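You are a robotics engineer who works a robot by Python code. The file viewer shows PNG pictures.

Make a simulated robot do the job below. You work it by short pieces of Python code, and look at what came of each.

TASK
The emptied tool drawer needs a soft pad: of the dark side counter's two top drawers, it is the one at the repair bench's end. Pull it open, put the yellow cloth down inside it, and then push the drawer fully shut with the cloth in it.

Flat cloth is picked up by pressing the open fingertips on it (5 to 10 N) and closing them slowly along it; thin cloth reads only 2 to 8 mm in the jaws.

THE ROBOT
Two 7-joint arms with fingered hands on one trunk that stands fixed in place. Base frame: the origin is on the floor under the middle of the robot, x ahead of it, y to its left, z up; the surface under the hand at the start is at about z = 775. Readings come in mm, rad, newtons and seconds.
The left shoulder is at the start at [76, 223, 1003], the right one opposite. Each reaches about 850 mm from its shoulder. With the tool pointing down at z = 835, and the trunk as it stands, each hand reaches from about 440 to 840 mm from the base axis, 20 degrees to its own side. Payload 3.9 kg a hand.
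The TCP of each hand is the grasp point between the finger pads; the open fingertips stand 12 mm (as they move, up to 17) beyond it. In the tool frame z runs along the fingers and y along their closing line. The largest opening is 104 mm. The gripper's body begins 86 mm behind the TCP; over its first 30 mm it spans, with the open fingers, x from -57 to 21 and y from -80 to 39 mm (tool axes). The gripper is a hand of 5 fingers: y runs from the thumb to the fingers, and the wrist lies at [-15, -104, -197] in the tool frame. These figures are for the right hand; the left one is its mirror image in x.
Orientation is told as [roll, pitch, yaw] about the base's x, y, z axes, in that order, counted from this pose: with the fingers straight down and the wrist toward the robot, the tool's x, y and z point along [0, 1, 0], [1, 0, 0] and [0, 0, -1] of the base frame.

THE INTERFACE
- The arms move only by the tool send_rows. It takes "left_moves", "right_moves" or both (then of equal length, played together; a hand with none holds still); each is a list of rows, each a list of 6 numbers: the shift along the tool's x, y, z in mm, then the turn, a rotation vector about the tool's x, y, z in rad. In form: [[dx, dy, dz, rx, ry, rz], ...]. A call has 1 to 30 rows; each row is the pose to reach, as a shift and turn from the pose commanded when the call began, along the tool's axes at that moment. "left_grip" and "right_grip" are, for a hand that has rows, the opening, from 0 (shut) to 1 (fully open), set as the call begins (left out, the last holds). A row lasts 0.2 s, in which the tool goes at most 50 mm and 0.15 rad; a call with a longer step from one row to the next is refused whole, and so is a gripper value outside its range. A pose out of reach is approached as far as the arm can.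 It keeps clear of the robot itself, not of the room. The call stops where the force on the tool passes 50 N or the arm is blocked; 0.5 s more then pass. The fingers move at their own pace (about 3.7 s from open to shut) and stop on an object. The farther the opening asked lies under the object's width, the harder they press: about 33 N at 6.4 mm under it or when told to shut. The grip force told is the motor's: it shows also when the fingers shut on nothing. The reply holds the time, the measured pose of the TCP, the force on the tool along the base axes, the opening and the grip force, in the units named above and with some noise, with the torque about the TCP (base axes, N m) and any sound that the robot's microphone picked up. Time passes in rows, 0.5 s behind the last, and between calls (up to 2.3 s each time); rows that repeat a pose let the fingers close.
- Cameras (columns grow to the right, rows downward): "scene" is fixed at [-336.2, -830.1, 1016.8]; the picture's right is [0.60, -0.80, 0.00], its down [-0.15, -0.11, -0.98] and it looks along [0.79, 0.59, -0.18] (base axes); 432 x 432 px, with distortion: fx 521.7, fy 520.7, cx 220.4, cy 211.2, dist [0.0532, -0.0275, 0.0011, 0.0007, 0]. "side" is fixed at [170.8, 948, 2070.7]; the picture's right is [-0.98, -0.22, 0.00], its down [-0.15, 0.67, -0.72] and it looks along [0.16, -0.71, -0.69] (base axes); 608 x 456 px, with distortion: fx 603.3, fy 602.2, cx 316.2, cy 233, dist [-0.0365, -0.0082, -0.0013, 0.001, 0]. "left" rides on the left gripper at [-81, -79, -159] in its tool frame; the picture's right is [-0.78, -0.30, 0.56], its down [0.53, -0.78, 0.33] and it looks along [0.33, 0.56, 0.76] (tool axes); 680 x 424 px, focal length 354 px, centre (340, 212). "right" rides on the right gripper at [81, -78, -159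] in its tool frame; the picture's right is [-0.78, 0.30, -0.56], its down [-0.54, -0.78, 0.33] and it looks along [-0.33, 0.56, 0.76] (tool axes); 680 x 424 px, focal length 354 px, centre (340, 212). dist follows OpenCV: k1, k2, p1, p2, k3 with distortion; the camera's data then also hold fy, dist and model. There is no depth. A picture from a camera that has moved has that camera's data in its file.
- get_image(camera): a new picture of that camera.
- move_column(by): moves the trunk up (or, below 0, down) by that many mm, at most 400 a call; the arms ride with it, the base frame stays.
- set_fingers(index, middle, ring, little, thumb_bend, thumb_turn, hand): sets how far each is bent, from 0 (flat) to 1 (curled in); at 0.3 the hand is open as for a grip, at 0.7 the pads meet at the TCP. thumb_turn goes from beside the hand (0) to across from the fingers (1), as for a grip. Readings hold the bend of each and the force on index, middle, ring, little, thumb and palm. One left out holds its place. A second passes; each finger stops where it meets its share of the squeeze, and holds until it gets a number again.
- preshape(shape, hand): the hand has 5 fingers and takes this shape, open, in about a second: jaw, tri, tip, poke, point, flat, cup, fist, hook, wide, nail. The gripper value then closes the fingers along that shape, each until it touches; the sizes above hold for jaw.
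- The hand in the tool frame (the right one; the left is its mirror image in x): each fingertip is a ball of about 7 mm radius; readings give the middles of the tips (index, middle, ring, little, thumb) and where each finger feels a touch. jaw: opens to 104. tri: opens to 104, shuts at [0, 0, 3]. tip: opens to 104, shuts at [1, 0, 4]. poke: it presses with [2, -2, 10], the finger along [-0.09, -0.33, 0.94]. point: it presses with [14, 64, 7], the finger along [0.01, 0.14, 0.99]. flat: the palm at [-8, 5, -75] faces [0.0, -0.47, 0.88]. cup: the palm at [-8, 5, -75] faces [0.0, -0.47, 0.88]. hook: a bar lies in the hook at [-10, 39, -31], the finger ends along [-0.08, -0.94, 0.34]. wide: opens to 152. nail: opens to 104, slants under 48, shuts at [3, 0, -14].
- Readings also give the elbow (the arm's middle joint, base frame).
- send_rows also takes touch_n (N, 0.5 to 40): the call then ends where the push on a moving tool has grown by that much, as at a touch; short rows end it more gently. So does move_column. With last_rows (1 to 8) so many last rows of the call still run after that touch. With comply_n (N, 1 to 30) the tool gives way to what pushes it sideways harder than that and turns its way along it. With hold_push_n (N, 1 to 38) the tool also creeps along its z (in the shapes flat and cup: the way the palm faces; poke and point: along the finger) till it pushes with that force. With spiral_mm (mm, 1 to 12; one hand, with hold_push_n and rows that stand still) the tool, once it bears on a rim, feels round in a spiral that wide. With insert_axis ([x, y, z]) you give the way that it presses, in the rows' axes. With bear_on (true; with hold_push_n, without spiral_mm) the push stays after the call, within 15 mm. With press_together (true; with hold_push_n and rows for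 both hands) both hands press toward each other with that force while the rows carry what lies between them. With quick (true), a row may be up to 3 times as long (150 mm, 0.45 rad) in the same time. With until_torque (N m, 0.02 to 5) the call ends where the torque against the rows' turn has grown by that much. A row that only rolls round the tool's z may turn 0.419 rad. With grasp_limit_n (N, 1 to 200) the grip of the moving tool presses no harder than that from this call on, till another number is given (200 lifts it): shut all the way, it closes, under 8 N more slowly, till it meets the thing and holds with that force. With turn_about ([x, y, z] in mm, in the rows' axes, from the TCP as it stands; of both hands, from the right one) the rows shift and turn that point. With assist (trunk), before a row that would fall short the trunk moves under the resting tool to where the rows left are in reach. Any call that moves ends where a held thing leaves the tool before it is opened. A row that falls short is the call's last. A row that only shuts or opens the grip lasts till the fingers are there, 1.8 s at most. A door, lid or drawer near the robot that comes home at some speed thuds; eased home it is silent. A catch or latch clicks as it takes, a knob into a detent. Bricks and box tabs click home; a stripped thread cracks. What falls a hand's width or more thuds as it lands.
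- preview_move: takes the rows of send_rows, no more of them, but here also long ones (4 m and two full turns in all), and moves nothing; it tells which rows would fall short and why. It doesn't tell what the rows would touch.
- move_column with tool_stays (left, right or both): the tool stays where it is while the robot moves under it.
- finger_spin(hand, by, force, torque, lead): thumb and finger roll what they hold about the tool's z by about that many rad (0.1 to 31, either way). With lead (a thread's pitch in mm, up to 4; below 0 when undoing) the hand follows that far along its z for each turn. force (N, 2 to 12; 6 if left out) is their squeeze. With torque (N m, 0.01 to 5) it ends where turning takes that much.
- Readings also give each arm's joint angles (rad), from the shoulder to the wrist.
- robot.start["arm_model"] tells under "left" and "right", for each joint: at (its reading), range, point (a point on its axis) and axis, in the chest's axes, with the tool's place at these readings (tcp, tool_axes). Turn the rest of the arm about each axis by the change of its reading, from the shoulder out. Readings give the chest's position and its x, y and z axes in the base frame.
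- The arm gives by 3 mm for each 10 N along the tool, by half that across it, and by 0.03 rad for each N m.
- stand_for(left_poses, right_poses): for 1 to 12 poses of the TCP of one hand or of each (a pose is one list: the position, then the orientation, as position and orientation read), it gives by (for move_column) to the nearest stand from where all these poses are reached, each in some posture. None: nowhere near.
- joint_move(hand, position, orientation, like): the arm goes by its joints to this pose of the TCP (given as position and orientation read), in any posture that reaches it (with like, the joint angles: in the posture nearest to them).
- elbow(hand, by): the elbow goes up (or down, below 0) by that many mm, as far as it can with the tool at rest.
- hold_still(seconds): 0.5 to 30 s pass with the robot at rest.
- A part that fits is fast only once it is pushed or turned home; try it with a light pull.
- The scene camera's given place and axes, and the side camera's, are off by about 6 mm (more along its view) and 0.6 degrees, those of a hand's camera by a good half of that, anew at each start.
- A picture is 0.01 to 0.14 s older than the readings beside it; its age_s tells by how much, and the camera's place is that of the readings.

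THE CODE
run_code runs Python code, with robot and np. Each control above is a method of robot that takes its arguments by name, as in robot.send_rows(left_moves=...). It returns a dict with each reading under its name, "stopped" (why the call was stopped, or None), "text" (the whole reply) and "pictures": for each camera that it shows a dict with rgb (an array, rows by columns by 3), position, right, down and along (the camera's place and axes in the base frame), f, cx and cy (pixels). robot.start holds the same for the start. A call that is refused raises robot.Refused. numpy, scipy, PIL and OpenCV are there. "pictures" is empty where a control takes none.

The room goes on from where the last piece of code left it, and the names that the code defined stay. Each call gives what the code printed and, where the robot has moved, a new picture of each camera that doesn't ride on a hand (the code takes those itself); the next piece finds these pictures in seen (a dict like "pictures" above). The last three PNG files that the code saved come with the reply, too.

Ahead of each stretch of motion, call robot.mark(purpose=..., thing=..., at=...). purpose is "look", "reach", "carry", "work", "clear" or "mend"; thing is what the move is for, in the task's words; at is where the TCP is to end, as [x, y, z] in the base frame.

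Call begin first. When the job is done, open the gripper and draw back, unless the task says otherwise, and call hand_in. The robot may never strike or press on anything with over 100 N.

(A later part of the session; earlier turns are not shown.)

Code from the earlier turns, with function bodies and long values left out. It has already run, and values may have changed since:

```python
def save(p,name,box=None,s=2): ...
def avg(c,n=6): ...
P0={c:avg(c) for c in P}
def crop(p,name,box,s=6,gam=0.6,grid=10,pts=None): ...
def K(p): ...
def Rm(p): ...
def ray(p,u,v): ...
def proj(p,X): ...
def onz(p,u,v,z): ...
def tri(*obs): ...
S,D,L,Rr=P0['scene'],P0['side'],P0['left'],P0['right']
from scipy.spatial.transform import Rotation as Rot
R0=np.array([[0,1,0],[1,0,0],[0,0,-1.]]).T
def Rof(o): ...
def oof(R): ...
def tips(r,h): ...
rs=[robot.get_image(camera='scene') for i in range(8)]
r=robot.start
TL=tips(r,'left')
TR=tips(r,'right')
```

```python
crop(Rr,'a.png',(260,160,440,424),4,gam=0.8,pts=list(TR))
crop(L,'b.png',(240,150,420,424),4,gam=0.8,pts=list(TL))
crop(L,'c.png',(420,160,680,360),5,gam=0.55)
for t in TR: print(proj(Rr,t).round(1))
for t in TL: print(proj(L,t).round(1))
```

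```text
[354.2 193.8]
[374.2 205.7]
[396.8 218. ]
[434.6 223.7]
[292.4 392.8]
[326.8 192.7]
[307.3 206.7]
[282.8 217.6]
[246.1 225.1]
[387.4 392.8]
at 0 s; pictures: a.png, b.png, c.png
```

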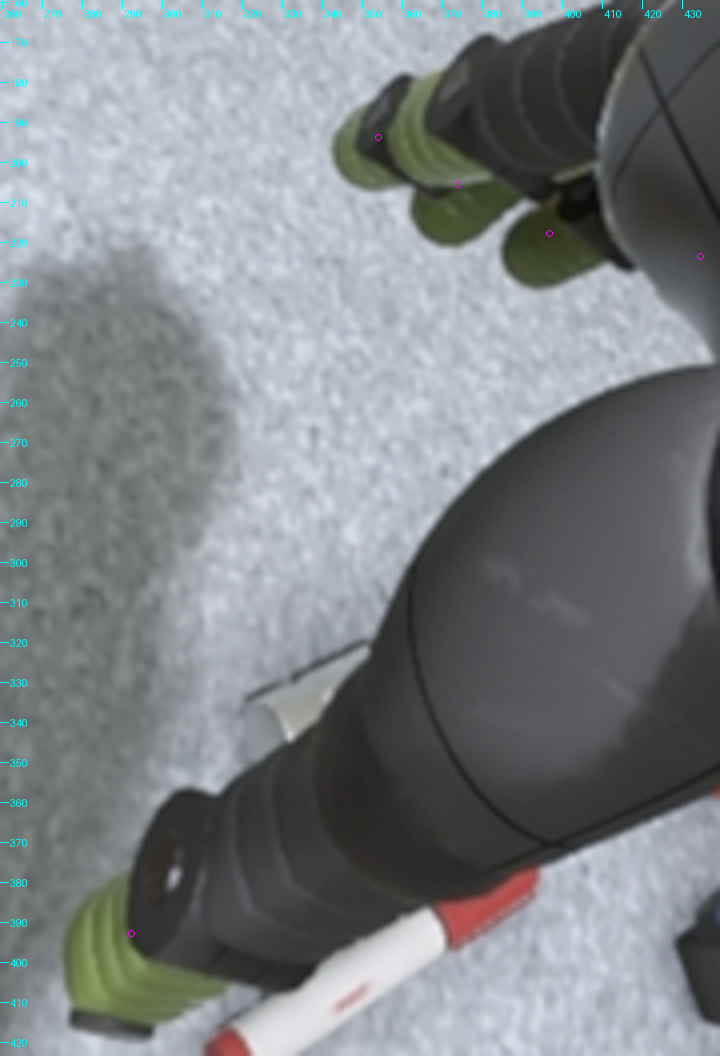

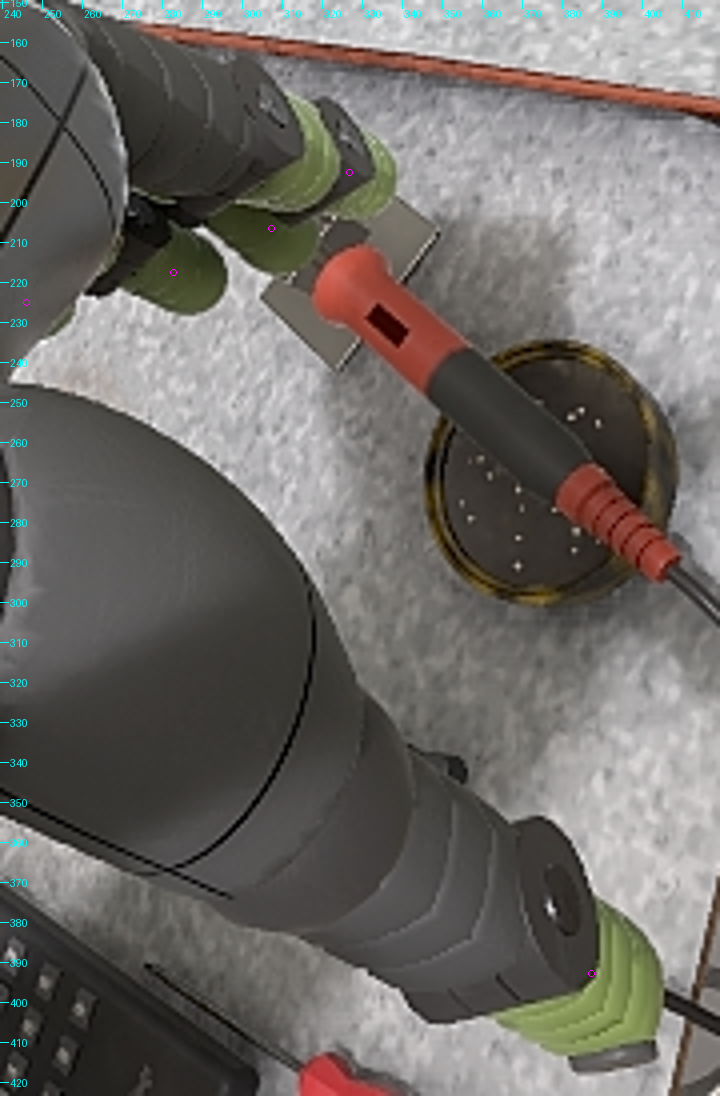

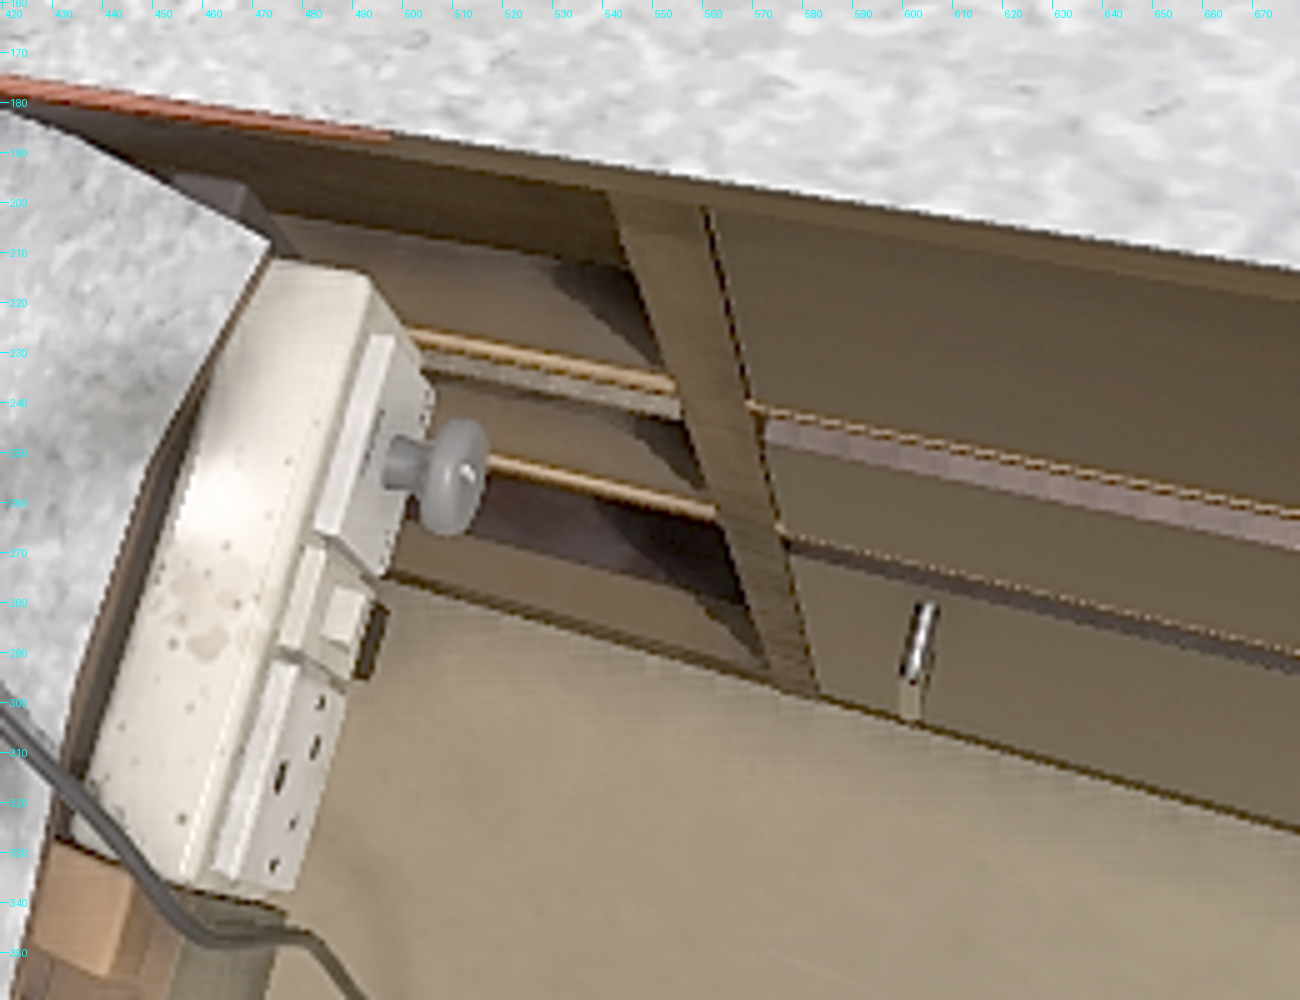

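```python
from scipy.optimize import least_squares
def h(u,v,s): return ((u+.5)/s-.5,(v+.5)/s-.5)
obs={
'nr':[('scene',254,293.7),('right',166.5,197),('side',317.5,268)],
'nb':[('scene',240.5,292.5),('right',149,194),('side',317,275)],
'fb':[('scene',236,283.5),('right',140.5,162),('side',304,280)],
'fr':[('scene',246,281.5),('right',156,156.5)],
'2nr':[('scene',253.5,383.7),('right',151,234.7),('side',319,303)],
'2nb':[('scene',240.5,382.5),('right',136,233),('side',318.5,309.5)],
'2fb':[('scene',235.5,369.5),('right',129.7,207),('side',306,315.3)],
'2fr':[('scene',246,366),('right',141.5,202),('side',301,311.5)],
'A':[('scene',*h(767,522,2.5)),('right',*h(513,70,2)),('side',*h(571,589,2.5)),('left',*h(1190,45,2))],
'B':[('scene',*h(877,579,2.5)),('right',*h(612,314,2))],
'C':[('right',*h(794,286,2)),('side',*h(632,433,2.5))],
'D':[('scene',*h(992,510,2.5)),('right',*h(708,90,2)),('side',*h(486,492,2.5))],
'stain':[('scene',*h(600,511,2.5)),('left',*h(922,285,2)),('side',*h(547,690,2.5))],
'knob':[('scene',205,240),('left',511,255),('right',*h(165,57,2))],
'2dfar':[('scene',233,308.7),('right',126.7,113.5),('left',572.5,247.5)],
'3corner':[('scene',254.5,414),('side',373,276),('right',*h(316,687,2))],
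}
known=[('scene',TR[0],287.2,84.2),('scene',TR[1],298.3,85.3),('scene',TR[2],308.5,82),('scene',TR[3],318.3,66.7),('scene',TR[4],247,81),
('scene',TL[0],185.3,129),('scene',TL[1],180,129.5),('scene',TL[2],175,127.5),('scene',TL[4],148,131),
('side',TR[4],401.6,158.3),('side',TR[0],360.2,154.3),('side',TL[2],231.3,268),
('right',TR[0],353,196.3),('right',TR[1],372.5,210),('right',TR[2],395.5,220.7),
('left',TL[0],327.7,193.5),('left',TL[1],308.5,207.7),('left',TL[2],285.5,217.3)]
cams=['scene','side','left','right']
def corr(p,x):
    q=dict(p);R=Rm(p); R2=Rot.from_rotvec(x[3:]).as_matrix()@R
    q['position']=p['position']+R.T@x[:3]; q['right'],q['down'],q['along']=R2; return q
names=list(obs)
X0=np.array([tri(*[(P0[c],u,v) for c,u,v in obs[n]])[0] for n in names])
def res(x):
    C={c:corr(P0[c],x[6*i:6*i+6]) for i,c in enumerate(cams)};X=x[24:].reshape(-1,3);o=[]
    for i,c in enumerate(cams):
        k=1 if i<2 else .55
        o+=list(x[6*i:6*i+3]/(np.array([5,5,8])*k))+list(x[6*i+3:6*i+6]/(0.009*k))
    for n,Xn in zip(names,X):
        for c,u,v in obs[n]: o+=list((proj(C[c],Xn)-[u,v])/0.8)
    for c,Xn,u,v in known: o+=list((proj(C[c],Xn)-[u,v])/(0.8 if c in cams[:2] else 1.5))
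    d=dict(zip(names,X))
    zs=[d[k][2] for k in 'ABCD']+[d['stain'][2]+3]
    o+=list((np.array(zs)-np.mean(zs))/2)
    o+=[(d['nb'][2]-d['fb'][2])/1,(d['nr'][2]-d['fr'][2])/1]
    return np.array(o)
sol=least_squares(res,np.r_[np.zeros(24),X0.ravel()],loss='soft_l1',x_scale=np.r_[[5,5,5,.01,.01,.01]*4,np.ones(X0.size)*5])
CX={c:sol.x[6*i:6*i+6] for i,c in enumerate(cams)}
for c in cams: print(c,CX[c].round(4))
PT=dict(zip(names,sol.x[24:].reshape(-1,3)))
C0={c:corr(P0[c],CX[c]) for c in cams}
for n in names: print(n,PT[n].round(1),[(proj(C0[c],PT[n])-[u,v]).round(1).tolist() for c,u,v in obs[n]])
```

```text
scene [ 2.5870e-01 -1.2334e+00 -3.5599e+00  2.2700e-02 -1.3200e-02  9.0000e-04]
side [-1.2820e-01  5.3400e-02  3.0007e+00 -4.0000e-04 -2.1000e-03  4.1000e-03]
left [-6.8950e-01 -4.8500e-02 -1.9635e+00 -2.2000e-03  8.0000e-04  3.6000e-03]
right [ 1.1756e+00 -1.7078e+00 -2.3106e+00 -2.0000e-04  3.1000e-03  3.9000e-03]
nr [ 454.3 -337.9  663.4] [[-0.6, -0.1], [0.2, 0.2], [-0.4, -0.2]]
nb [ 445.7 -315.2  662.1] [[0.3, 0.5], [-0.3, -0.7], [1.1, -1.4]]
fb [ 482.1 -279.4  662.2] [[-0.0, 0.3], [0.0, -0.2], [0.2, -0.1]]
fr [ 502.4 -290.7  663.4] [[0.3, 0.1], [-0.2, -0.0]]
2nr [ 450.2 -343.5  482.4] [[-0.1, -0.2], [0.1, 0.4], [-0.7, 0.1]]
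2nb [ 441.8 -319.6  479.9] [[0.1, 0.2], [-0.1, -0.4], [0.7, -0.1]]
2fb [ 478.2 -283.7  480.3] [[0.4, -0.1], [-0.2, -0.0], [0.2, 0.2]]
2fr [ 498.  -294.8  482.5] [[-0.3, 0.1], [0.3, -0.2], [0.2, 0.0]]
A [ 730.2 -304.4  778.3] [[-0.3, -0.1], [-0.4, 0.3], [-0.3, -0.0], [0.0, -0.3]]
B [ 580.8 -471.5  779.1] [[0.1, 0.1], [-0.1, -0.0]]
C [ 748.3 -620.6  778.7] [[0.0, 0.0], [-0.0, 0.0]]
D [ 899.4 -454.5  779.3] [[-0.4, 0.5], [0.4, 0.1], [-0.2, 0.0]]
stain [ 702.9 -141.2  774.8] [[0.6, -0.6], [-0.1, 0.3], [0.1, -0.1]]
knob [ 590.9 -118.1  704.5] [[-0.1, -0.5], [-0.2, -0.3], [-0.3, 0.7]]
2dfar [ 607.8 -187.6  545. ] [[0.2, 0.1], [-0.0, -0.2], [0.0, 0.1]]
3corner [ 283.7 -449.6  545.7] [[-0.0, -0.1], [-0.0, 0.3], [0.1, 0.1]]
at 0 s; pictures: none, as the robot has not moved
```

```python
S,D,L,Rr=[C0[c] for c in cams]
E=[onz(Rr,144.7,70,775),onz(Rr,181,269,775),onz(Rr,*h(428,846,2),775),onz(L,497,185.5,775),onz(L,679,213,775),onz(D,305,253.5,775),onz(D,393,220.5,775),onz(D,240,279,775),onz(S,344,395,775),onz(S,260,275,775),onz(S,238.5,230,775)]
E=np.array(E);print(E.round(1))
m=E.mean(0);e=np.linalg.svd(E-m)[2][0];e*=np.sign(e[0]);print(e,np.degrees(np.arctan2(e[1],e[0])))
n=np.array([-e[1],e[0],0]);Z=np.array([0,0,1.])
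print(((E-m)@n).round(1))
H=(PT['nb']+PT['fb'])/2
def loc(X): X=np.array(X,float); return np.array([(X-H)@e,(X-H)@n,X[2]]).round(1)
for k in PT: print(k,loc(PT[k]))
print('edge',[loc(x).tolist() for x in E])
def onn(p,u,v,dn):
    o,d=ray(p,u,v); return o+d*((H-o)@n+dn)/(d@n)
for nm,u,v in [('top far',254.5,277.5),('top near',360,236.5),('bot near',359,264.5),('bot far',259,311),('2nd top near',355,272)]:
    print(nm,loc(onn(D,u,v,-25)))
print('base',loc([0,0,0]),'Lsh',loc([76,223,1003]),'Rsh',loc([76,-223,1003]),'L',loc(r['left_position']),'R',loc(r['right_position']))
print('box',loc(onz(L,492,214,735)),loc(onz(L,455,336,735)),loc(onz(L,473,211,735)))
```

```text
[[ 542.5 -232.2  775. ]
 [ 339.8 -403.9  775. ]
 [ 215.3 -515.2  775. ]
 [ 635.8 -145.   775. ]
 [ 538.8 -235.5  775. ]
 [ 480.1 -285.   775. ]
 [ 242.  -491.4  775. ]
 [ 638.2 -142.4  775. ]
 [  50.2 -681.3  775. ]
 [ 273.4 -461.2  775. ]
 [ 477.2 -287.4  775. ]]
[0.74523564 0.6668012  0.        ] 41.8206570936498
[-3.1  4.1  4.1 -0.4 -3.1 -0.9  4.1 -0.1 -9.5  5.6 -0.7]
nr [-34.3 -23.9 663.4]
nb [-25.5  -1.2 662.1]
fb [ 25.5   1.2 662.2]
fr [ 33.1 -20.7 663.4]
2nr [-41.1 -25.3 482.4]
2nb [-31.4  -1.9 479.9]
2fb [ 19.7   0.6 480.3]
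2fr [ 27.  -20.9 482.5]
A [ 193.7 -182.9  778.3]
B [ -29.  -207.8  779.1]
C [  -3.7 -430.5  778.7]
D [ 219.7 -407.6  779.3]
stain [282.2 -43.  774.8]
knob [214.1  48.8 704.5]
2dfar [180.4 -14.2 545. ]
3corner [-235.9    6.7  545.7]
edge [[102.0, -3.9, 775.0], [-163.5, 3.3, 775.0], [-330.6, 3.4, 775.0], [229.7, -1.1, 775.0], [97.0, -3.9, 775.0], [20.3, -1.6, 775.0], [-294.9, 3.3, 775.0], [233.2, -0.8, 775.0], [-564.4, -10.3, 775.0], [-251.3, 4.8, 775.0], [16.5, -1.4, 775.0]]
top far [179.4 -25.  729.5]
top near [-191.9  -25.   728. ]
bot near [-196.5  -25.   595. ]
bot far [175.5 -25.  569. ]
2nd top near [-182.4  -25.   565.1]
base [-147.5  530.9    0. ] Lsh [  57.9  646.4 1003. ] Rsh [-239.5  314.  1003. ] L [227.8 132.7 958.2] R [-230.2   -8.2 1046.6]
box [237.8  17.1 735. ] [231.4 151.6 735. ] [258.3  18.5 735. ]
at 0 s; pictures: none, as the robot has not moved
```

```python
def plane(p,a,b):
    o,d1=ray(p,*a);_,d2=ray(p,*b);N=np.cross(d1,d2);N/=np.linalg.norm(N);return N,N@o
pl=[plane(D,(300,293.3),(358.5,265.7)),plane(S,(234.5,298),(278.5,382.5)),plane(L,(570,241),(679,262))]
Ns=np.array([q[0] for q in pl]);print(np.linalg.svd(Ns))
for N,_ in pl:
    d=np.cross(N,Z);print(np.degrees(np.arctan(d[1]/d[0])))
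# 2nd drawer front top edge
for q in [plane(S,(233.3,309),(275,396.5)),plane(Rr,(126.7,113.5),(167.5,269)),plane(L,(572.5,247.5),(679,269.3)),plane(D,(300,299),(355,273.5))]:
    d=np.cross(q[0],Z);print('2nd',np.degrees(np.arctan(d[1]/d[0])))
a=np.radians(44.7);e=np.array([np.cos(a),np.sin(a),0]);n=np.array([-e[1],e[0],0])
X=np.linalg.lstsq(np.vstack([Ns,e]),np.r_[[q[1] for q in pl],H@e],rcond=None)[0];print('rail',loc(X))
for k in PT: print(k,loc(PT[k]))
print('edge',[loc(x).tolist() for x in E])
for nm,u,v in [('top far',254.5,277.5),('top near',360,236.5),('bot near',359,264.5),('bot far',259,311),('2nd top near',355,272)]:
    print(nm,loc(onn(D,u,v,-25)))
print('scene',loc(onn(S,278.5,316,-25)),loc(onn(S,277.5,378,-25)))
print('base',loc([0,0,0]),'Lsh',loc([76,223,1003]),'Rsh',loc([76,-223,1003]),'L',loc(r['left_position']),'R',loc(r['right_position']))
print('box',loc(onz(L,492,214,735)),loc(onz(L,455,336,735)),loc(onz(L,473,211,735)))
print('bench edge',[loc(onz(D,*h(u,v,2.5),750)).tolist() for u,v in [(595,733),(760,940)]])
crop(D,'a.png',(200,200,608,456),3.5,grid=20)
```

```text
SVDResult(U=array([[-0.57426031,  0.69170632,  0.43791263],
       [-0.58436891,  0.02828526, -0.81099502],
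       [-0.57335685, -0.72162477,  0.38796856]]), S=array([1.71119102, 0.26797718, 0.00367701]), Vh=array([[ 0.63683554, -0.6351002 ,  0.43713639],
       [ 0.30123503, -0.31694882, -0.89933358],
       [ 0.70971681,  0.70440839, -0.01052985]]))
45.118142766504626
45.274506610789
44.859491887579544
2nd 45.04384287228694
2nd 44.590365454417935
2nd 44.66476874421283
2nd 44.43778548065069
rail [  0.  -24.7 575.9]
nr [-35.4 -22.1 663.4]
nb [-2.550e+01  1.000e-01  6.621e+02]
fb [ 2.550e+01 -1.000e-01  6.622e+02]
fr [ 32.  -22.4 663.4]
2nr [-42.3 -23.2 482.4]
2nb [-3.140e+01 -3.000e-01  4.799e+02]
2fb [ 1.970e+01 -4.000e-01  4.803e+02]
2fr [ 25.9 -22.2 482.5]
A [ 184.3 -192.4  778.3]
B [ -39.4 -206.1  779.1]
C [ -25.3 -429.8  778.7]
D [ 199.  -418.1  779.3]
stain [279.7 -57.1 774.8]
knob [216.3  38.  704.5]
2dfar [179.5 -23.2 545. ]
3corner [-235.2   18.5  545.7]
edge [[101.7, -9.0, 775.0], [-163.2, 11.5, 775.0], [-330.0, 20.0, 775.0], [229.3, -12.7, 775.0], [96.7, -8.8, 775.0], [20.1, -2.7, 775.0], [-294.3, 18.1, 775.0], [232.9, -12.5, 775.0], [-564.2, 18.1, 775.0], [-250.7, 17.5, 775.0], [16.4, -2.3, 775.0]]
top far [181.9 -25.  740.2]
top near [-200.4  -25.   716.3]
bot near [-205.2  -25.   581.8]
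bot far [177.9 -25.  580.7]
2nd top near [-190.5  -25.   552.6]
scene [-202.3  -25.   689.3] [-205.3  -25.   585.5]
base [-120.6  537.6    0. ] Lsh [  90.2  642.7 1003. ] Rsh [-223.5  325.7 1003. ] L [234.2 121.1 958.2] R [-230.3    3.4 1046.6]
box [238.3   5.2 735. ] [238.7 139.8 735. ] [258.9   5.5 735. ]
bench edge [[254.3, 10.9, 750.0], [236.0, 347.9, 750.0]]
at 0 s; pictures: a.png
```

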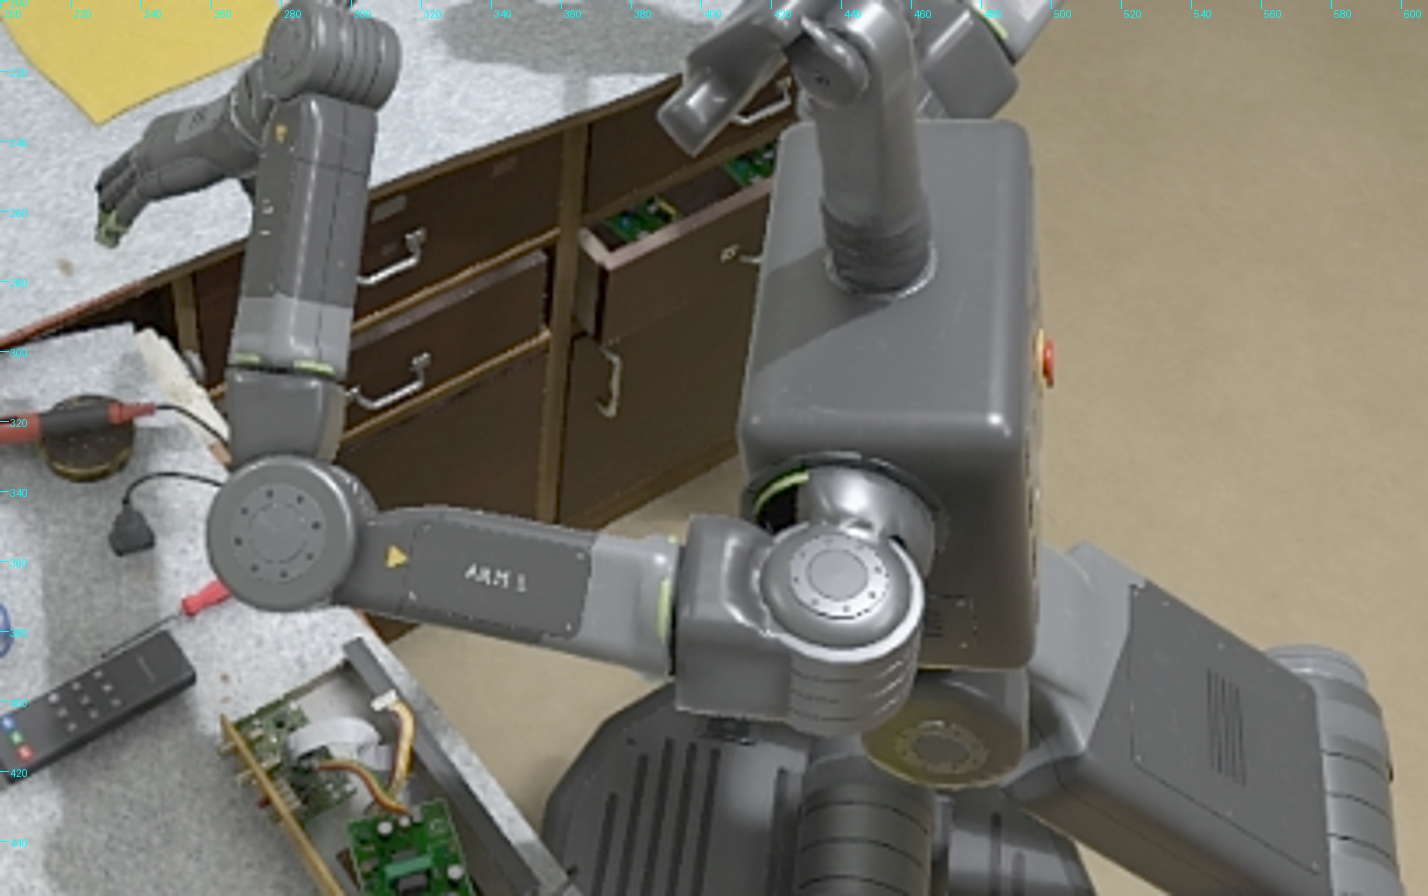

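```python
a=np.radians(44.8);e=np.array([np.cos(a),np.sin(a),0]);n=np.array([-e[1],e[0],0])
def W(ee,nn,z): return np.array([H[0],H[1],0])+ee*e+nn*n+z*Z
def Rh(th,flip=False,sw=0):
    th=np.radians(th); z=-n*np.cos(th)-Z*np.sin(th); y=-n*np.sin(th)+Z*np.cos(th)
    if flip: y=-y
    R=np.array([np.cross(y,z),y,z]).T
    return R@Rot.from_rotvec([0,np.radians(sw),0]).as_matrix()
cmd={hd:(np.array(robot.start[hd+'_position']),Rof(robot.start[hd+'_orientation'])) for hd in ['left','right']}
def rows(hd,poses):
    p0,R=cmd[hd]
    return [list(map(float,np.r_[R.T@(p-p0),Rot.from_matrix(R.T@Q).as_rotvec()])) for p,Q in poses]
for th in [30,45]:
    R=Rh(th)
    ps=[(W(60,130,850),Rh(70)),(W(0,0,662)-80*R[:,2],R),(W(0,0,662),R)]+[(W(0,k,662),R) for k in (100,150,200,230,260,300)]
    q=robot.preview_move(left_moves=rows('left',ps)); print(th,{k:v for k,v in q.items()})
```

```text
30 {'stopped': None, 'text': 'every row is in reach\nleft fingertips at the last pose, as now bent (base frame): [[271.0, -110.0, 712.0], [284.0, -99.0, 713.0], [294.0, -85.0, 715.0], [292.0, -61.0, 722.0], [233.0, -63.0, 611.0]]', 'every row is in reach': '', 'left fingertips at the last pose, as now bent (base frame)': [[271.0, -110.0, 712.0], [284.0, -99.0, 713.0], [294.0, -85.0, 715.0], [292.0, -61.0, 722.0], [233.0, -63.0, 611.0]], 'pictures': {}}
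45 {'stopped': None, 'text': 'every row is in reach\nleft fingertips at the last pose, as now bent (base frame): [[279.0, -118.0, 702.0], [292.0, -107.0, 702.0], [303.0, -93.0, 706.0], [302.0, -72.0, 717.0], [225.0, -54.0, 620.0]]', 'every row is in reach': '', 'left fingertips at the last pose, as now bent (base frame)': [[279.0, -118.0, 702.0], [292.0, -107.0, 702.0], [303.0, -93.0, 706.0], [302.0, -72.0, 717.0], [225.0, -54.0, 620.0]], 'pictures': {}}
at 0 s; pictures: scene, side
```

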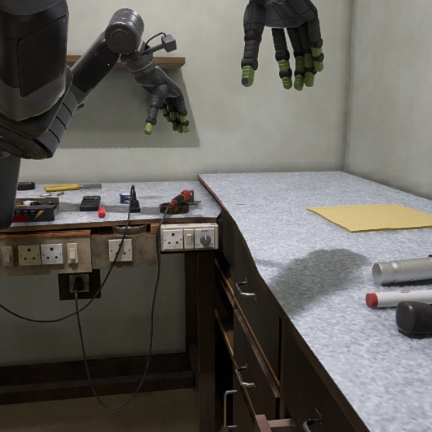

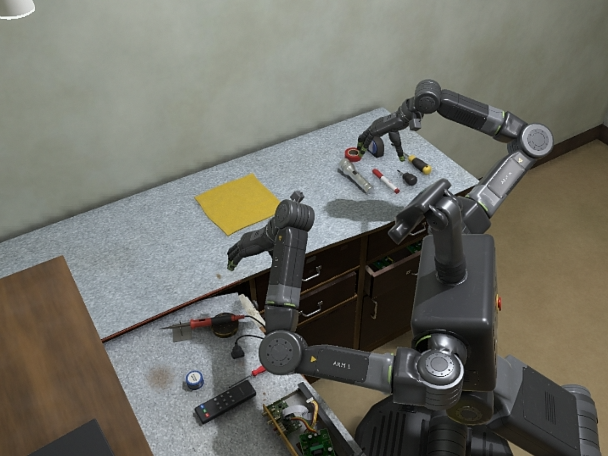

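```python
AM=robot.start['arm_model']
chest=(np.array(robot.start['chest position']),np.array(robot.start['chest axes']).T)
def fk(hd,q,ch=None):
    ch=ch or chest; m=AM[hd]; R=np.eye(3);t=np.zeros(3);pts=[];ax=[]
    for i in range(7):
        p=np.array(m['point'][i]);w=np.array(m['axis'][i]);w=w/np.linalg.norm(w)
        pts.append(R@p+t);ax.append(R@w)
        Q=Rot.from_rotvec(w*(q[i]-m['at'][i])).as_matrix()
        t=R@(p-Q@p)+t;R=R@Q
    tcp=R@np.array(m['tcp'])+t;T=R@np.array(m['tool_axes']).T
    return ch[1]@tcp+ch[0],ch[1]@T,np.array(pts)@ch[1].T+ch[0],np.array(ax)@ch[1].T
def ik(hd,q,p,R,ch=None,it=40):
    q=np.array(q,float);rg=np.array(AM[hd]['range'])
    for k in range(it):
        t,T,pts,ax=fk(hd,q,ch)
        er=np.r_[(p-t)/300,Rot.from_matrix(R@T.T).as_rotvec()]
        if np.linalg.norm(er)<1e-4:break
        J=np.vstack([np.cross(ax,t-pts).T/300,ax.T])
        dq=J.T@np.linalg.solve(J@J.T+1e-3*np.eye(6),er)
        act=((q<=rg[:,0])&(dq<0))|((q>=rg[:,1])&(dq>0))
        if act.any():
            J[:,act]=0;dq=J.T@np.linalg.solve(J@J.T+1e-3*np.eye(6),er)
        q=np.clip(q+dq*min(1,.2/max(abs(dq).max(),1e-9)),rg[:,0],rg[:,1])
    return q,np.linalg.norm(er)
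from scipy.spatial.transform import Slerp
def lin(A,B,N):
    s=Slerp([0,1],Rot.from_matrix([A[1],B[1]]))
    return [(A[0]+(B[0]-A[0])*t,s(t).as_matrix()) for t in np.linspace(0,1,N+1)[1:]]
def sim(hd,q,ps,ch=None):
    cur=fk(hd,q,ch)[:2]
    for P_ in ps:
        for p,R in lin(cur,P_,10): q,er=ik(hd,q,p,R,ch)
        cur=P_;pts=fk(hd,q,ch)[2]
        print(loc(P_[0]),'q',q.round(2),'er',round(er,3),'elb',loc(pts[3]).round(),'wr',loc(pts[5]).round())
    return q
qL=robot.start['left_joint angles'];qR=robot.start['right_joint angles']
print(fk('left',qL)[0],fk('left',qL)[2].round())
for th in [30,45]:
    R=Rh(th)
    ps=[(W(60,130,850),Rh(70)),(W(0,0,662)-80*R[:,2],R),(W(0,0,662),R)]+[(W(0,k,662),R) for k in (100,150,200,230,260,300)]
    print(th);sim('left',qL,ps)
for nm,u,v,z in [('chassis corner',752,958,800),('chassis2',930,1135,800),('bench edge',765,945,750),('edge2',800,1000,750),('iron tail',610,792,790)]:
    print(nm,loc(onz(D,*h(u,v,2.5),z)))
print(loc(tri((D,*h(752,958,2.5)),(S,*h(137,512,2.5)))[0]),loc(tri((D,*h(595,733,2.5)),(S,*h(543,545,2.5)),(L,473,208))[0]))
```

```text
[545.29709885 -43.51557052 960.3822279 ] [[  77.  153. 1003.]
 [  77.  223. 1003.]
 [ 174.  226.  994.]
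 [ 404.  218.  985.]
 [ 430.  139. 1039.]
 [ 441.  -29. 1157.]
 [ 474.  -28. 1114.]]
30
[ 60. 130. 850.] q [ 1.4   0.09 -1.26  2.11  0.48 -1.46  0.96] er 0.0 elb [315. 436. 879.] wr [  75.  296. 1000.]
[  0.   69.3 702. ] q [ 0.8   0.06 -1.56  1.63 -1.18 -0.77  1.69] er 0.0 elb [217. 518. 726.] wr [ 15. 292. 710.]
[  0.   0. 662.] q [ 0.85 -0.13 -1.56  1.21 -1.36 -0.71  2.01] er 0.0 elb [181. 466. 741.] wr [ 15. 223. 670.]
[  0. 100. 662.] q [ 0.74  0.12 -1.61  1.6  -1.33 -0.8   1.82] er 0.0 elb [217. 544. 716.] wr [ 15. 323. 670.]
[  0. 150. 662.] q [ 0.69  0.23 -1.65  1.75 -1.37 -0.85  1.78] er 0.0 elb [230. 582. 711.] wr [ 15. 373. 670.]
[  0. 200. 662.] q [ 0.64  0.34 -1.69  1.87 -1.43 -0.9   1.77] er 0.0 elb [241. 620. 712.] wr [ 15. 423. 670.]
[ -0. 230. 662.] q [ 0.61  0.4  -1.72  1.94 -1.48 -0.93  1.77] er 0.0 elb [247. 643. 714.] wr [ 15. 453. 670.]
[  0. 260. 662.] q [ 0.58  0.47 -1.76  1.99 -1.53 -0.96  1.77] er 0.0 elb [252. 665. 718.] wr [ 15. 483. 670.]
[ -0. 300. 662.] q [ 0.54  0.55 -1.81  2.05 -1.62 -1.    1.79] er 0.0 elb [259. 694. 725.] wr [ 15. 523. 670.]
45
[ 60. 130. 850.] q [ 1.4   0.09 -1.26  2.11  0.48 -1.46  0.96] er 0.0 elb [315. 436. 879.] wr [  75.  296. 1000.]
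[  0.   56.6 718.6] q [ 0.98  0.01 -1.56  1.73 -0.54 -0.91  1.31] er 0.0 elb [239. 473. 763.] wr [ 15. 270. 784.]
[  0.   0. 662.] q [ 0.95 -0.12 -1.54  1.36 -0.71 -0.71  1.49] er 0.0 elb [200. 452. 759.] wr [ 15. 213. 728.]
[  0. 100. 662.] q [ 0.85  0.11 -1.61  1.75 -0.75 -0.87  1.41] er 0.0 elb [236. 520. 735.] wr [ 15. 313. 728.]
[  0. 150. 662.] q [ 0.8   0.21 -1.66  1.9  -0.81 -0.93  1.39] er 0.0 elb [248. 557. 727.] wr [ 15. 363. 728.]
[  0. 200. 662.] q [ 0.74  0.32 -1.7   2.03 -0.89 -0.98  1.39] er 0.0 elb [258. 595. 724.] wr [ 15. 413. 728.]
[ -0. 230. 662.] q [ 0.7   0.38 -1.74  2.1  -0.95 -1.    1.39] er 0.0 elb [262. 619. 724.] wr [ 15. 443. 728.]
[  0. 260. 662.] q [ 0.67  0.45 -1.77  2.16 -1.02 -1.02  1.4 ] er 0.0 elb [266. 643. 725.] wr [ 15. 473. 728.]
[ -0. 300. 662.] q [ 0.61  0.53 -1.83  2.23 -1.13 -1.04  1.42] er 0.0 elb [271. 676. 730.] wr [ 15. 513. 728.]
chassis corner [270.1 389.  800. ]
chassis2 [229.8 627.8 800. ]
bench edge [235.4 355.2 750. ]
edge2 [238.9 427.4 750. ]
iron tail [290.8 126.5 790. ]
[266.  378.  785.7] [254.3   5.4 746.6]
at 0 s; pictures: none, as the robot has not moved
```

```python
def Rd(yaw,pitch=0): return Rof([0,-np.radians(pitch),np.radians(yaw)])
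for th in [20,35]:
  for mid in [Rd(-130),Rd(70)]:
    R=Rh(th,True)
    ps=[(W(60,130,850),mid),(W(0,0,662)-80*R[:,2],R),(W(0,0,662),R)]+[(W(0,k,662),R) for k in (100,200,260,300)]
    print('left flip',th);sim('left',qL,ps)
    print(robot.preview_move(left_moves=rows('left',ps))['text'][:300])
for th in [45]:
    R=Rh(th)
    ps=[(W(-60,130,850),Rh(70)),(W(0,0,662)-80*R[:,2],R),(W(0,0,662),R)]+[(W(0,k,662),R) for k in (100,150,200,230,260,300)]
    print('right',th);sim('right',qR,ps)
    print(robot.preview_move(right_moves=rows('right',ps))['text'][:300])
```

```text
left flip 20
[ 60. 130. 850.] q [ 1.5  -0.15 -0.99  1.31  1.6  -1.67 -0.87] er 0.0 elb [266. 378. 915.] wr [ 165.  124. 1047.]
[ -0.   75.2 689.4] q [ 1.49 -0.2  -1.8   1.66  0.7  -1.22 -1.88] er 0.0 elb [246. 371. 901.] wr [-15. 225. 855.]
[  0.   0. 662.] q [ 1.45 -0.34 -1.8   1.26  0.77 -1.04 -2.08] er 0.0 elb [200. 353. 893.] wr [-15. 150. 828.]
[  0. 100. 662.] q [ 1.44 -0.16 -1.86  1.71  0.61 -1.22 -1.82] er 0.0 elb [252. 382. 884.] wr [-15. 250. 828.]
[  0. 200. 662.] q [ 1.4  -0.05 -1.95  2.07  0.47 -1.41 -1.63] er 0.0 elb [279. 409. 868.] wr [-15. 350. 828.]
[  0. 260. 662.] q [ 1.36 -0.   -2.04  2.24  0.37 -1.53 -1.53] er 0.0 elb [286. 423. 855.] wr [-15. 410. 828.]
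[ -0. 300. 662.] q [ 1.33  0.02 -2.11  2.35  0.29 -1.62 -1.47] er 0.0 elb [287. 432. 844.] wr [-15. 450. 828.]
left hand would fall short: row 2, 3, 4, 5, 6, 7 (row 2: the arm would meet the robot's body; short by 21.0 mm and 0.524 rad; the last pose is in reach with the trunk moved by 50.0 mm; with assist the robot looks for a place from which the rows are in reach)
left fingertips at the last pose, as now 
left flip 20
[ 60. 130. 850.] q [ 2.09 -0.4  -1.68  1.25  1.68 -2.01  2.8 ] er 0.086 elb [ 189.  339. 1083.] wr [ -20.  122. 1052.]
[ -0.   75.2 689.4] q [ 0.25 -0.4  -0.82  1.78 -0.2  -1.45  3.  ] er 0.144 elb [  6. 528. 708.] wr [ 17. 254. 836.]
[  0.   0. 662.] q [ 0.47 -0.4  -0.77  1.47 -0.02 -1.26  3.  ] er 0.235 elb [ 51. 485. 718.] wr [ 44. 194. 802.]
[  0. 100. 662.] q [ 0.15 -0.4  -0.83  1.79 -0.28 -1.4   3.  ] er 0.086 elb [-16. 549. 707.] wr [  4. 268. 818.]
[  0. 200. 662.] q [-0.1  -0.3  -0.91  2.07 -0.41 -1.47  3.  ] er 0.0 elb [-50. 626. 707.] wr [-15. 350. 828.]
[  0. 260. 662.] q [-0.22 -0.16 -0.95  2.24 -0.43 -1.46  3.  ] er 0.0 elb [-48. 687. 710.] wr [-15. 410. 828.]
[ -0. 300. 662.] q [-0.32 -0.06 -0.96  2.35 -0.44 -1.42  3.  ] er 0.0 elb [-48. 731. 720.] wr [-15. 450. 828.]
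left hand would fall short: row 1, 2, 3, 4, 5, 6, 7 (row 1: the arm would meet the robot's body; short by 44.0 mm and 0.262 rad; the last pose is in reach with the trunk moved by 50.0 mm; with assist the robot looks for a place from which the rows are in reach)
left fingertips at the last pose, as n
left flip 35
[ 60. 130. 850.] q [ 1.5  -0.15 -0.99  1.31  1.6  -1.67 -0.87] er 0.0 elb [266. 378. 915.] wr [ 165.  124. 1047.]
[ -0.   65.5 707.9] q [ 1.52 -0.29 -1.63  1.46  1.03 -1.39 -2.15] er 0.0 elb [223. 355. 914.] wr [-15. 167. 906.]
[  0.   0. 662.] q [ 1.3  -0.4  -1.49  1.07  0.83 -1.35 -2.43] er 0.073 elb [172. 356. 863.] wr [ -0. 107. 857.]
[  0. 100. 662.] q [ 1.33 -0.21 -1.63  1.57  0.84 -1.44 -2.14] er 0.0 elb [228. 382. 857.] wr [-15. 202. 861.]
[  0. 200. 662.] q [ 1.28 -0.06 -1.71  1.96  0.75 -1.57 -1.92] er 0.0 elb [264. 417. 838.] wr [-15. 302. 861.]
[  0. 260. 662.] q [ 1.25  0.01 -1.77  2.16  0.69 -1.65 -1.8 ] er 0.0 elb [277. 436. 827.] wr [-15. 362. 861.]
[ -0. 300. 662.] q [ 1.22  0.05 -1.83  2.28  0.63 -1.71 -1.72] er 0.0 elb [281. 448. 818.] wr [-15. 402. 861.]
left hand would fall short: row 2, 3, 4, 5, 6, 7 (row 2: the arm would meet the robot's body; short by 24.0 mm and 0.663 rad; another posture of the arm reaches the last pose; with assist the robot looks for a place from which the rows are in reach)
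left fingertips at the last pose, as now bent (bas
left flip 35
[ 60. 130. 850.] q [ 2.09 -0.4  -1.68  1.25  1.68 -2.01  2.8 ] er 0.086 elb [ 189.  339. 1083.] wr [ -20.  122. 1052.]
[ -0.   65.5 707.9] q [ 0.46 -0.4  -0.8   1.73 -0.07 -1.74  3.  ] er 0.279 elb [ 48. 486. 717.] wr [ 44. 225. 870.]
[  0.   0. 662.] q [ 0.62 -0.4  -0.76  1.4   0.09 -1.51  3.  ] er 0.334 elb [ 81. 455. 734.] wr [ 66. 167. 827.]
[  0. 100. 662.] q [ 0.31 -0.4  -0.81  1.74 -0.19 -1.69  3.  ] er 0.189 elb [ 17. 517. 709.] wr [ 24. 244. 839.]
[  0. 200. 662.] q [ 0.05 -0.4  -0.91  1.99 -0.42 -1.81  3.  ] er 0.027 elb [-40. 572. 711.] wr [-10. 308. 857.]
[  0. 260. 662.] q [-0.08 -0.3  -0.97  2.16 -0.47 -1.85  3.  ] er 0.0 elb [-47. 621. 706.] wr [-15. 362. 861.]
[ -0. 300. 662.] q [-0.16 -0.21 -1.    2.28 -0.49 -1.85  3.  ] er 0.0 elb [-47. 660. 706.] wr [-15. 402. 861.]
left hand would fall short: row 1, 2, 3, 4, 5, 6, 7 (row 1: the arm would meet the robot's body; short by 44.0 mm and 0.262 rad; another posture of the arm reaches the last pose; with assist the robot looks for a place from which the rows are in reach)
left fingertips at the last pose, as now bent (
right 45
[-60. 130. 850.] q [-0.8   2.57  1.09  2.51  1.42 -2.01  2.73] er 0.256 elb [-161.   34. 1141.] wr [1.000e+00 2.560e+02 1.012e+03]
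[  0.   56.6 718.6] q [-1.15  2.57  0.58  2.35  0.43 -2.01  2.74] er 0.259 elb [-144.    9. 1038.] wr [-37. 203. 831.]
[  0.   0. 662.] q [-1.15  2.57  0.47  2.29  0.38 -2.01  2.8 ] er 0.252 elb [-146.    8. 1036.] wr [-49. 182. 808.]
[  0. 100. 662.] q [-1.15  2.57  0.54  2.43  0.44 -2.01  2.81] er 0.411 elb [-144.    9. 1037.] wr [-59. 218. 835.]
[  0. 150. 662.] q [-1.15  2.57  0.58  2.5   0.47 -2.01  2.82] er 0.512 elb [-144.    9. 1038.] wr [-65. 234. 851.]
[  0. 200. 662.] q [-1.15  2.57  0.61  2.51  0.51 -2.01  2.84] er 0.626 elb [-143.    9. 1038.] wr [-61. 238. 858.]
[ -0. 230. 662.] q [-1.15  2.57  0.64  2.51  0.54 -2.01  2.86] er 0.703 elb [-143.    9. 1038.] wr [-58. 239. 861.]
[  0. 260. 662.] q [-1.15  2.57  0.66  2.51  0.57 -2.01  2.88] er 0.785 elb [-143.    9. 1039.] wr [-54. 241. 864.]
[ -0. 300. 662.] q [-1.15  2.57  0.69  2.51  0.61 -2.01  2.92] er 0.9 elb [-142.    9. 1039.] wr [-50. 242. 868.]
right hand would fall short: row 1, 2, 3, 4, 5, 6, 7, 8, 9 (row 1: joint 4 at its end (1 is at the shoulder); short by 189.0 mm and 0.559 rad; no clear posture reaches the last pose from here; it does with the tool turned by [-0.07, -0.454, 0.262] rad about the base axes; with assist the robot looks
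at 0 s; pictures: scene, side
```

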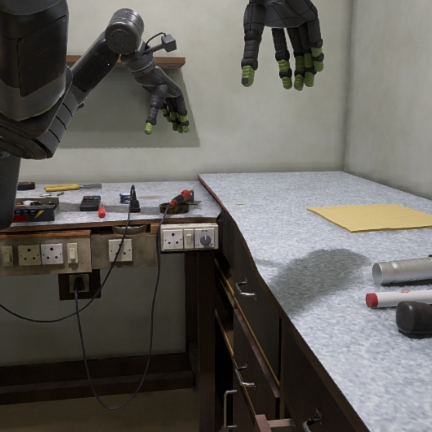

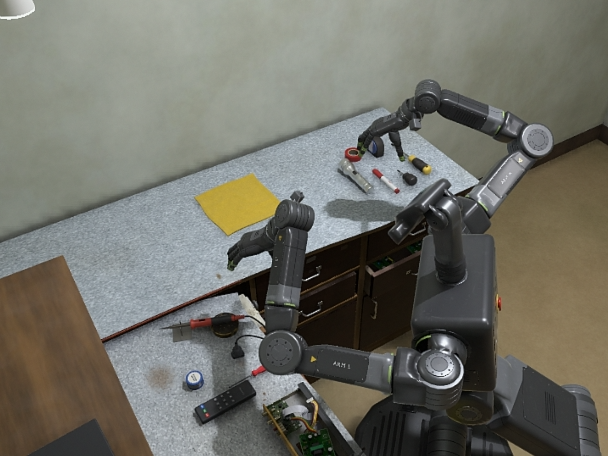

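```python
rng=np.random.default_rng(0)
def family(hd,p,R,ch=None,N=40):
    rg=np.array(AM[hd]['range']);out=[]
    for i in range(N):
        q,er=ik(hd,rng.uniform(rg[:,0],rg[:,1])*0.7,p,R,ch,it=60)
        if er<1e-3: out.append((q,fk(hd,q,ch)[2]))
    out.sort(key=lambda o:o[1][3][2]);keep=[]
    for o in out:
        if all(np.linalg.norm(o[1][3]-k[1][3])>35 or np.sign(o[0][5])!=np.sign(k[0][5]) for k in keep): keep.append(o)
    return keep
np.set_printoptions(suppress=True,linewidth=170)
for k in (0,130,260):
    print('left',k)
    for q,pts in family('left',W(0,k,662),Rh(50),N=70):
        if q[5]<0: print('  ',q.round(2),loc(pts[3]).round(),pts[3].round(),pts[5].round())
for k in (0,130,260):
    print('right',k)
    for q,pts in family('right',W(0,k,662),Rh(50,sw=20),N=70):
        print('  ',q.round(2),loc(pts[3]).round(),pts[3].round(),loc(pts[5]).round())
```

```text
left 0
   [ 0.47 -0.31 -0.94  1.38 -0.4  -0.46  0.41] [ 70. 502. 707.] [159. 108. 707.] [ 329. -140.  746.]
   [ 0.37 -0.38 -0.82  1.38 -0.29 -0.42  0.13] [ 34. 507. 710.] [131.  87. 709.] [ 329. -140.  746.]
   [ 0.57 -0.24 -1.06  1.38 -0.47 -0.51  0.66] [104. 494. 710.] [190. 127. 710.] [ 329. -140.  746.]
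   [ 0.74 -0.17 -1.25  1.38 -0.52 -0.61  0.97] [151. 477. 726.] [235. 148. 726.] [ 329. -140.  746.]
   [ 0.88 -0.14 -1.42  1.38 -0.53 -0.69  1.2 ] [185. 458. 748.] [272. 158. 748.] [ 329. -140.  746.]
   [ 1.01 -0.13 -1.57  1.38 -0.51 -0.76  1.39] [208. 439. 773.] [303. 161. 773.] [ 329. -140.  746.]
   [ 1.48 -0.26 -2.12  1.38 -0.31 -0.97  2.02] [228. 364. 894.] [369. 121. 894.] [ 329. -140.  746.]
left 130
   [ 0.21 -0.02 -1.01  1.87 -0.42 -0.57  0.38] [ 77. 625. 676.] [ 79. 201. 676.] [237. -48. 746.]
   [ 0.11 -0.09 -0.92  1.87 -0.31 -0.52  0.15] [ 40. 631. 679.] [ 48. 179. 679.] [237. -48. 746.]
   [ 0.39  0.08 -1.18  1.87 -0.55 -0.67  0.71] [137. 606. 680.] [134. 229. 680.] [237. -48. 746.]
   [ 0.02 -0.16 -0.83  1.87 -0.16 -0.49 -0.12] [  4. 634. 687.] [ 20. 155. 687.] [237. -48. 746.]
   [ 0.52  0.12 -1.31  1.87 -0.6  -0.75  0.91] [175. 588. 690.] [174. 243. 690.] [237. -48. 746.]
   [-0.09 -0.27 -0.73  1.87  0.04 -0.48 -0.47] [-40. 632. 703.] [-10. 122. 703.] [237. -48. 746.]
   [ 0.69  0.15 -1.47  1.87 -0.62 -0.86  1.12] [216. 560. 711.] [223. 253. 711.] [237. -48. 746.]
   [-0.17 -0.36 -0.66  1.87  0.19 -0.49 -0.73] [-72. 626. 719.] [-28.  96. 719.] [237. -48. 746.]
   [ 0.99  0.14 -1.76  1.87 -0.6  -1.04  1.44] [267. 505. 762.] [297. 249. 762.] [237. -48. 746.]
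   [ 1.24  0.06 -2.    1.87 -0.53 -1.19  1.7 ] [286. 451. 820.] [349. 224. 820.] [237. -48. 746.]
left 260
   [ 0.04  0.34 -1.13  2.21 -0.7  -0.59  0.66] [120. 746. 693.] [ 23. 316. 693.] [146.  44. 746.]
   [ 0.16  0.39 -1.24  2.21 -0.78 -0.68  0.82] [155. 730. 693.] [ 60. 330. 693.] [146.  44. 746.]
   [-0.08  0.28 -1.01  2.21 -0.57 -0.5   0.44] [ 80. 758. 696.] [-13. 298. 696.] [146.  44. 746.]
   [ 0.39  0.44 -1.47  2.21 -0.85 -0.85  1.06] [212. 693. 702.] [126. 344. 702.] [146.  44. 746.]
   [-0.26  0.15 -0.84  2.21 -0.22 -0.41 -0.05] [ 14. 768. 710.] [-67. 257. 710.] [146.  44. 746.]
   [ 0.64  0.43 -1.71  2.21 -0.86 -1.03  1.25] [259. 644. 721.] [194. 343. 721.] [146.  44. 746.]
   [-0.38  0.04 -0.73  2.21  0.11 -0.4  -0.5 ] [-34. 765. 726.] [-100.  221.  726.] [146.  44. 746.]
   [ 0.78  0.41 -1.84  2.21 -0.85 -1.13  1.36] [281. 612. 736.] [231. 335. 736.] [146.  44. 746.]
   [-0.53 -0.16 -0.59  2.21  0.55 -0.49 -1.1 ] [-104.  745.  760.] [-135.  158.  760.] [146.  44. 746.]
   [ 1.02  0.31 -2.08  2.21 -0.8  -1.33  1.55] [306. 549. 772.] [294. 307. 772.] [146.  44. 746.]
   [-0.68 -0.4  -0.47  2.21  0.78 -0.68 -1.52] [-164.  704.  806.] [-148.   87.  806.] [146.  44. 746.]
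right 0
   [-0.16 -0.   -0.02  2.17 -0.96 -0.65  1.22] [-298.  404.  693.] [ -32. -221.  693.] [-82. 196. 733.]
   [-0.16  0.09 -0.08  2.17  2.15  0.73 -1.83] [-318.  382.  694.] [ -30. -250.  694.] [-81. 196. 733.]
   [-0.16 -0.13  0.05  2.17 -0.91 -0.54  1.08] [-270.  430.  696.] [ -31. -182.  696.] [-82. 196. 733.]
   [-0.15  0.18 -0.14  2.17 -1.   -0.81  1.38] [-334.  359.  696.] [ -26. -278.  696.] [-82. 196. 733.]
   [-0.15 -0.27  0.14  2.17 -0.79 -0.43  0.87] [-235.  455.  702.] [ -24. -140.  702.] [-82. 196. 733.]
   [-0.1   0.41 -0.3   2.17 -0.99 -1.02  1.55] [-367.  295.  710.] [  -4. -347.  710.] [-82. 196. 733.]
   [-0.13 -0.38  0.22  2.17 -0.6  -0.35  0.6 ] [-202.  473.  710.] [ -13. -104.  710.] [-82. 196. 733.]
   [-0.12 -0.4   0.24  2.17  2.58  0.34 -2.59] [-197.  475.  712.] [-11. -99. 712.] [-82. 196. 733.]
   [-0.03  0.56 -0.43  2.17 -0.96 -1.17  1.66] [-380.  248.  726.] [  20. -389.  726.] [-82. 196. 733.]
   [ 0.09  0.73 -0.63  2.17 -0.91 -1.34  1.8 ] [-384.  191.  751.] [  57. -433.  751.] [-82. 196. 733.]
   [ 0.2   0.82 -0.77  2.17 -0.87 -1.44  1.88] [-380.  159.  768.] [  82. -453.  768.] [-82. 196. 733.]
   [ 0.33  0.89 -0.95  2.17  2.32  1.53 -1.18] [-372.  129.  787.] [ 109. -468.  787.] [-82. 196. 733.]
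   [ 0.51  0.95 -1.16  2.17 -0.76 -1.62  2.05] [-359.   99.  808.] [ 139. -480.  808.] [-82. 196. 733.]
   [ 0.85  0.99 -1.57  2.17  2.49  1.76 -0.93] [-328.   59.  843.] [ 189. -487.  843.] [-82. 196. 733.]
   [ 1.33  0.91 -2.14  2.17  2.71  1.92 -0.66] [-267.   19.  895.] [ 261. -472.  895.] [-82. 196. 733.]
   [ 1.48  0.83 -2.34  2.17 -0.32 -1.97  2.62] [-234.    9.  916.] [ 291. -456.  916.] [-82. 196. 733.]
right 130
   [-0.22  0.37 -0.67  2.26 -1.35 -1.29  1.66] [-384.  335.  717.] [ -44. -331.  717.] [-82. 326. 733.]
   [-0.24  0.34 -0.64  2.26  1.78  1.25 -1.49] [-383.  347.  718.] [ -53. -321.  718.] [-81. 326. 733.]
   [-0.13  0.46 -0.77  2.26  1.83  1.41 -1.45] [-383.  297.  718.] [ -17. -356.  718.] [-81. 326. 733.]
   [-0.29  0.27 -0.58  2.26 -1.4  -1.16  1.63] [-380.  375.  719.] [ -70. -299.  719.] [-82. 326. 733.]
   [-0.01  0.56 -0.91  2.26 -1.26 -1.56  1.73] [-376.  253.  722.] [  19. -382.  722.] [-82. 326. 733.]
   [ 0.1   0.62 -1.04  2.26 -1.21 -1.67  1.77] [-365.  219.  727.] [  50. -399.  727.] [-82. 326. 733.]
   [ 0.11  0.62 -1.05  2.26  1.94  1.68 -1.36] [-364.  217.  728.] [  53. -400.  728.] [-82. 326. 733.]
   [-0.4   0.08 -0.43  2.26  1.68  0.92 -1.55] [-362.  440.  729.] [-103. -240.  729.] [-81. 326. 733.]
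   [ 0.29  0.69 -1.24  2.26 -1.13 -1.83  1.84] [-344.  174.  738.] [  97. -416.  738.] [-82. 326. 733.]
   [-0.48 -0.14 -0.31  2.26 -1.54 -0.68  1.57] [-328.  501.  747.] [-122. -173.  747.] [-82. 326. 733.]
   [ 0.46  0.72 -1.43  2.26 -1.05 -1.96  1.91] [-320.  140.  750.] [ 138. -424.  750.] [-82. 326. 733.]
   [ 0.52  0.72 -1.5   2.26  2.12  2.   -1.2 ] [-312.  130.  755.] [ 151. -425.  755.] [-82. 326. 733.]
   [-0.53 -0.3  -0.22  2.26 -1.62 -0.5   1.57] [-295.  539.  764.] [-125. -122.  764.] [-82. 326. 733.]
   [-0.55 -0.39 -0.18  2.26  1.48  0.4  -1.55] [-274.  556.  775.] [-122.  -96.  775.] [-82. 326. 733.]
right 260
   [ 0.16  0.39 -1.47  2.17  1.66  2.   -1.43] [-312.  264.  693.] [  56. -330.  693.] [-81. 456. 733.]
   [ 0.17  0.39 -1.48  2.17 -1.48 -2.01  1.71] [-312.  263.  693.] [  57. -331.  693.] [-82. 456. 733.]
   [ 0.03  0.37 -1.34  2.17 -1.55 -1.87  1.7 ] [-336.  296.  696.] [  17. -324.  697.] [-82. 456. 733.]
   [-0.1   0.34 -1.22  2.17  1.53  1.73 -1.44] [-356.  330.  703.] [ -21. -314.  703.] [-81. 456. 733.]
   [-0.18  0.31 -1.15  2.17 -1.65 -1.65  1.71] [-365.  352.  709.] [ -43. -305.  709.] [-82. 456. 733.]
   [-0.35  0.21 -0.98  2.17 -1.74 -1.44  1.73] [-381.  408.  727.] [ -93. -276.  727.] [-82. 456. 733.]
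   [-0.43  0.16 -0.91  2.17  1.35  1.34 -1.39] [-384.  436.  739.] [-115. -259.  739.] [-82. 456. 733.]
   [-0.52  0.08 -0.82  2.17 -1.86 -1.22  1.79] [-384.  468.  755.] [-138. -235.  755.] [-82. 456. 733.]
   [-0.65 -0.05 -0.71  2.17 -1.98 -1.03  1.86] [-374.  518.  784.] [-166. -193.  784.] [-82. 456. 733.]
   [-0.69 -0.11 -0.67  2.17  1.11  0.96 -1.24] [-367.  536.  796.] [-174. -175.  796.] [-82. 456. 733.]
   [-0.74 -0.17 -0.62  2.17 -2.11 -0.88  1.95] [-357.  555.  811.] [-181. -155.  811.] [-82. 456. 733.]
   [-0.79 -0.25 -0.58  2.17  0.95  0.81 -1.12] [-344.  574.  826.] [-185. -133.  826.] [-82. 456. 733.]
   [-0.81 -0.27 -0.56  2.17 -2.23 -0.78  2.05] [-340.  580.  832.] [-186. -125.  832.] [-82. 456. 733.]
   [-0.88 -0.38 -0.51  2.17  0.76  0.68 -0.96] [-318.  602.  854.] [-186.  -94.  854.] [-82. 456. 733.]
at 0 s; pictures: none, as the robot has not moved
```

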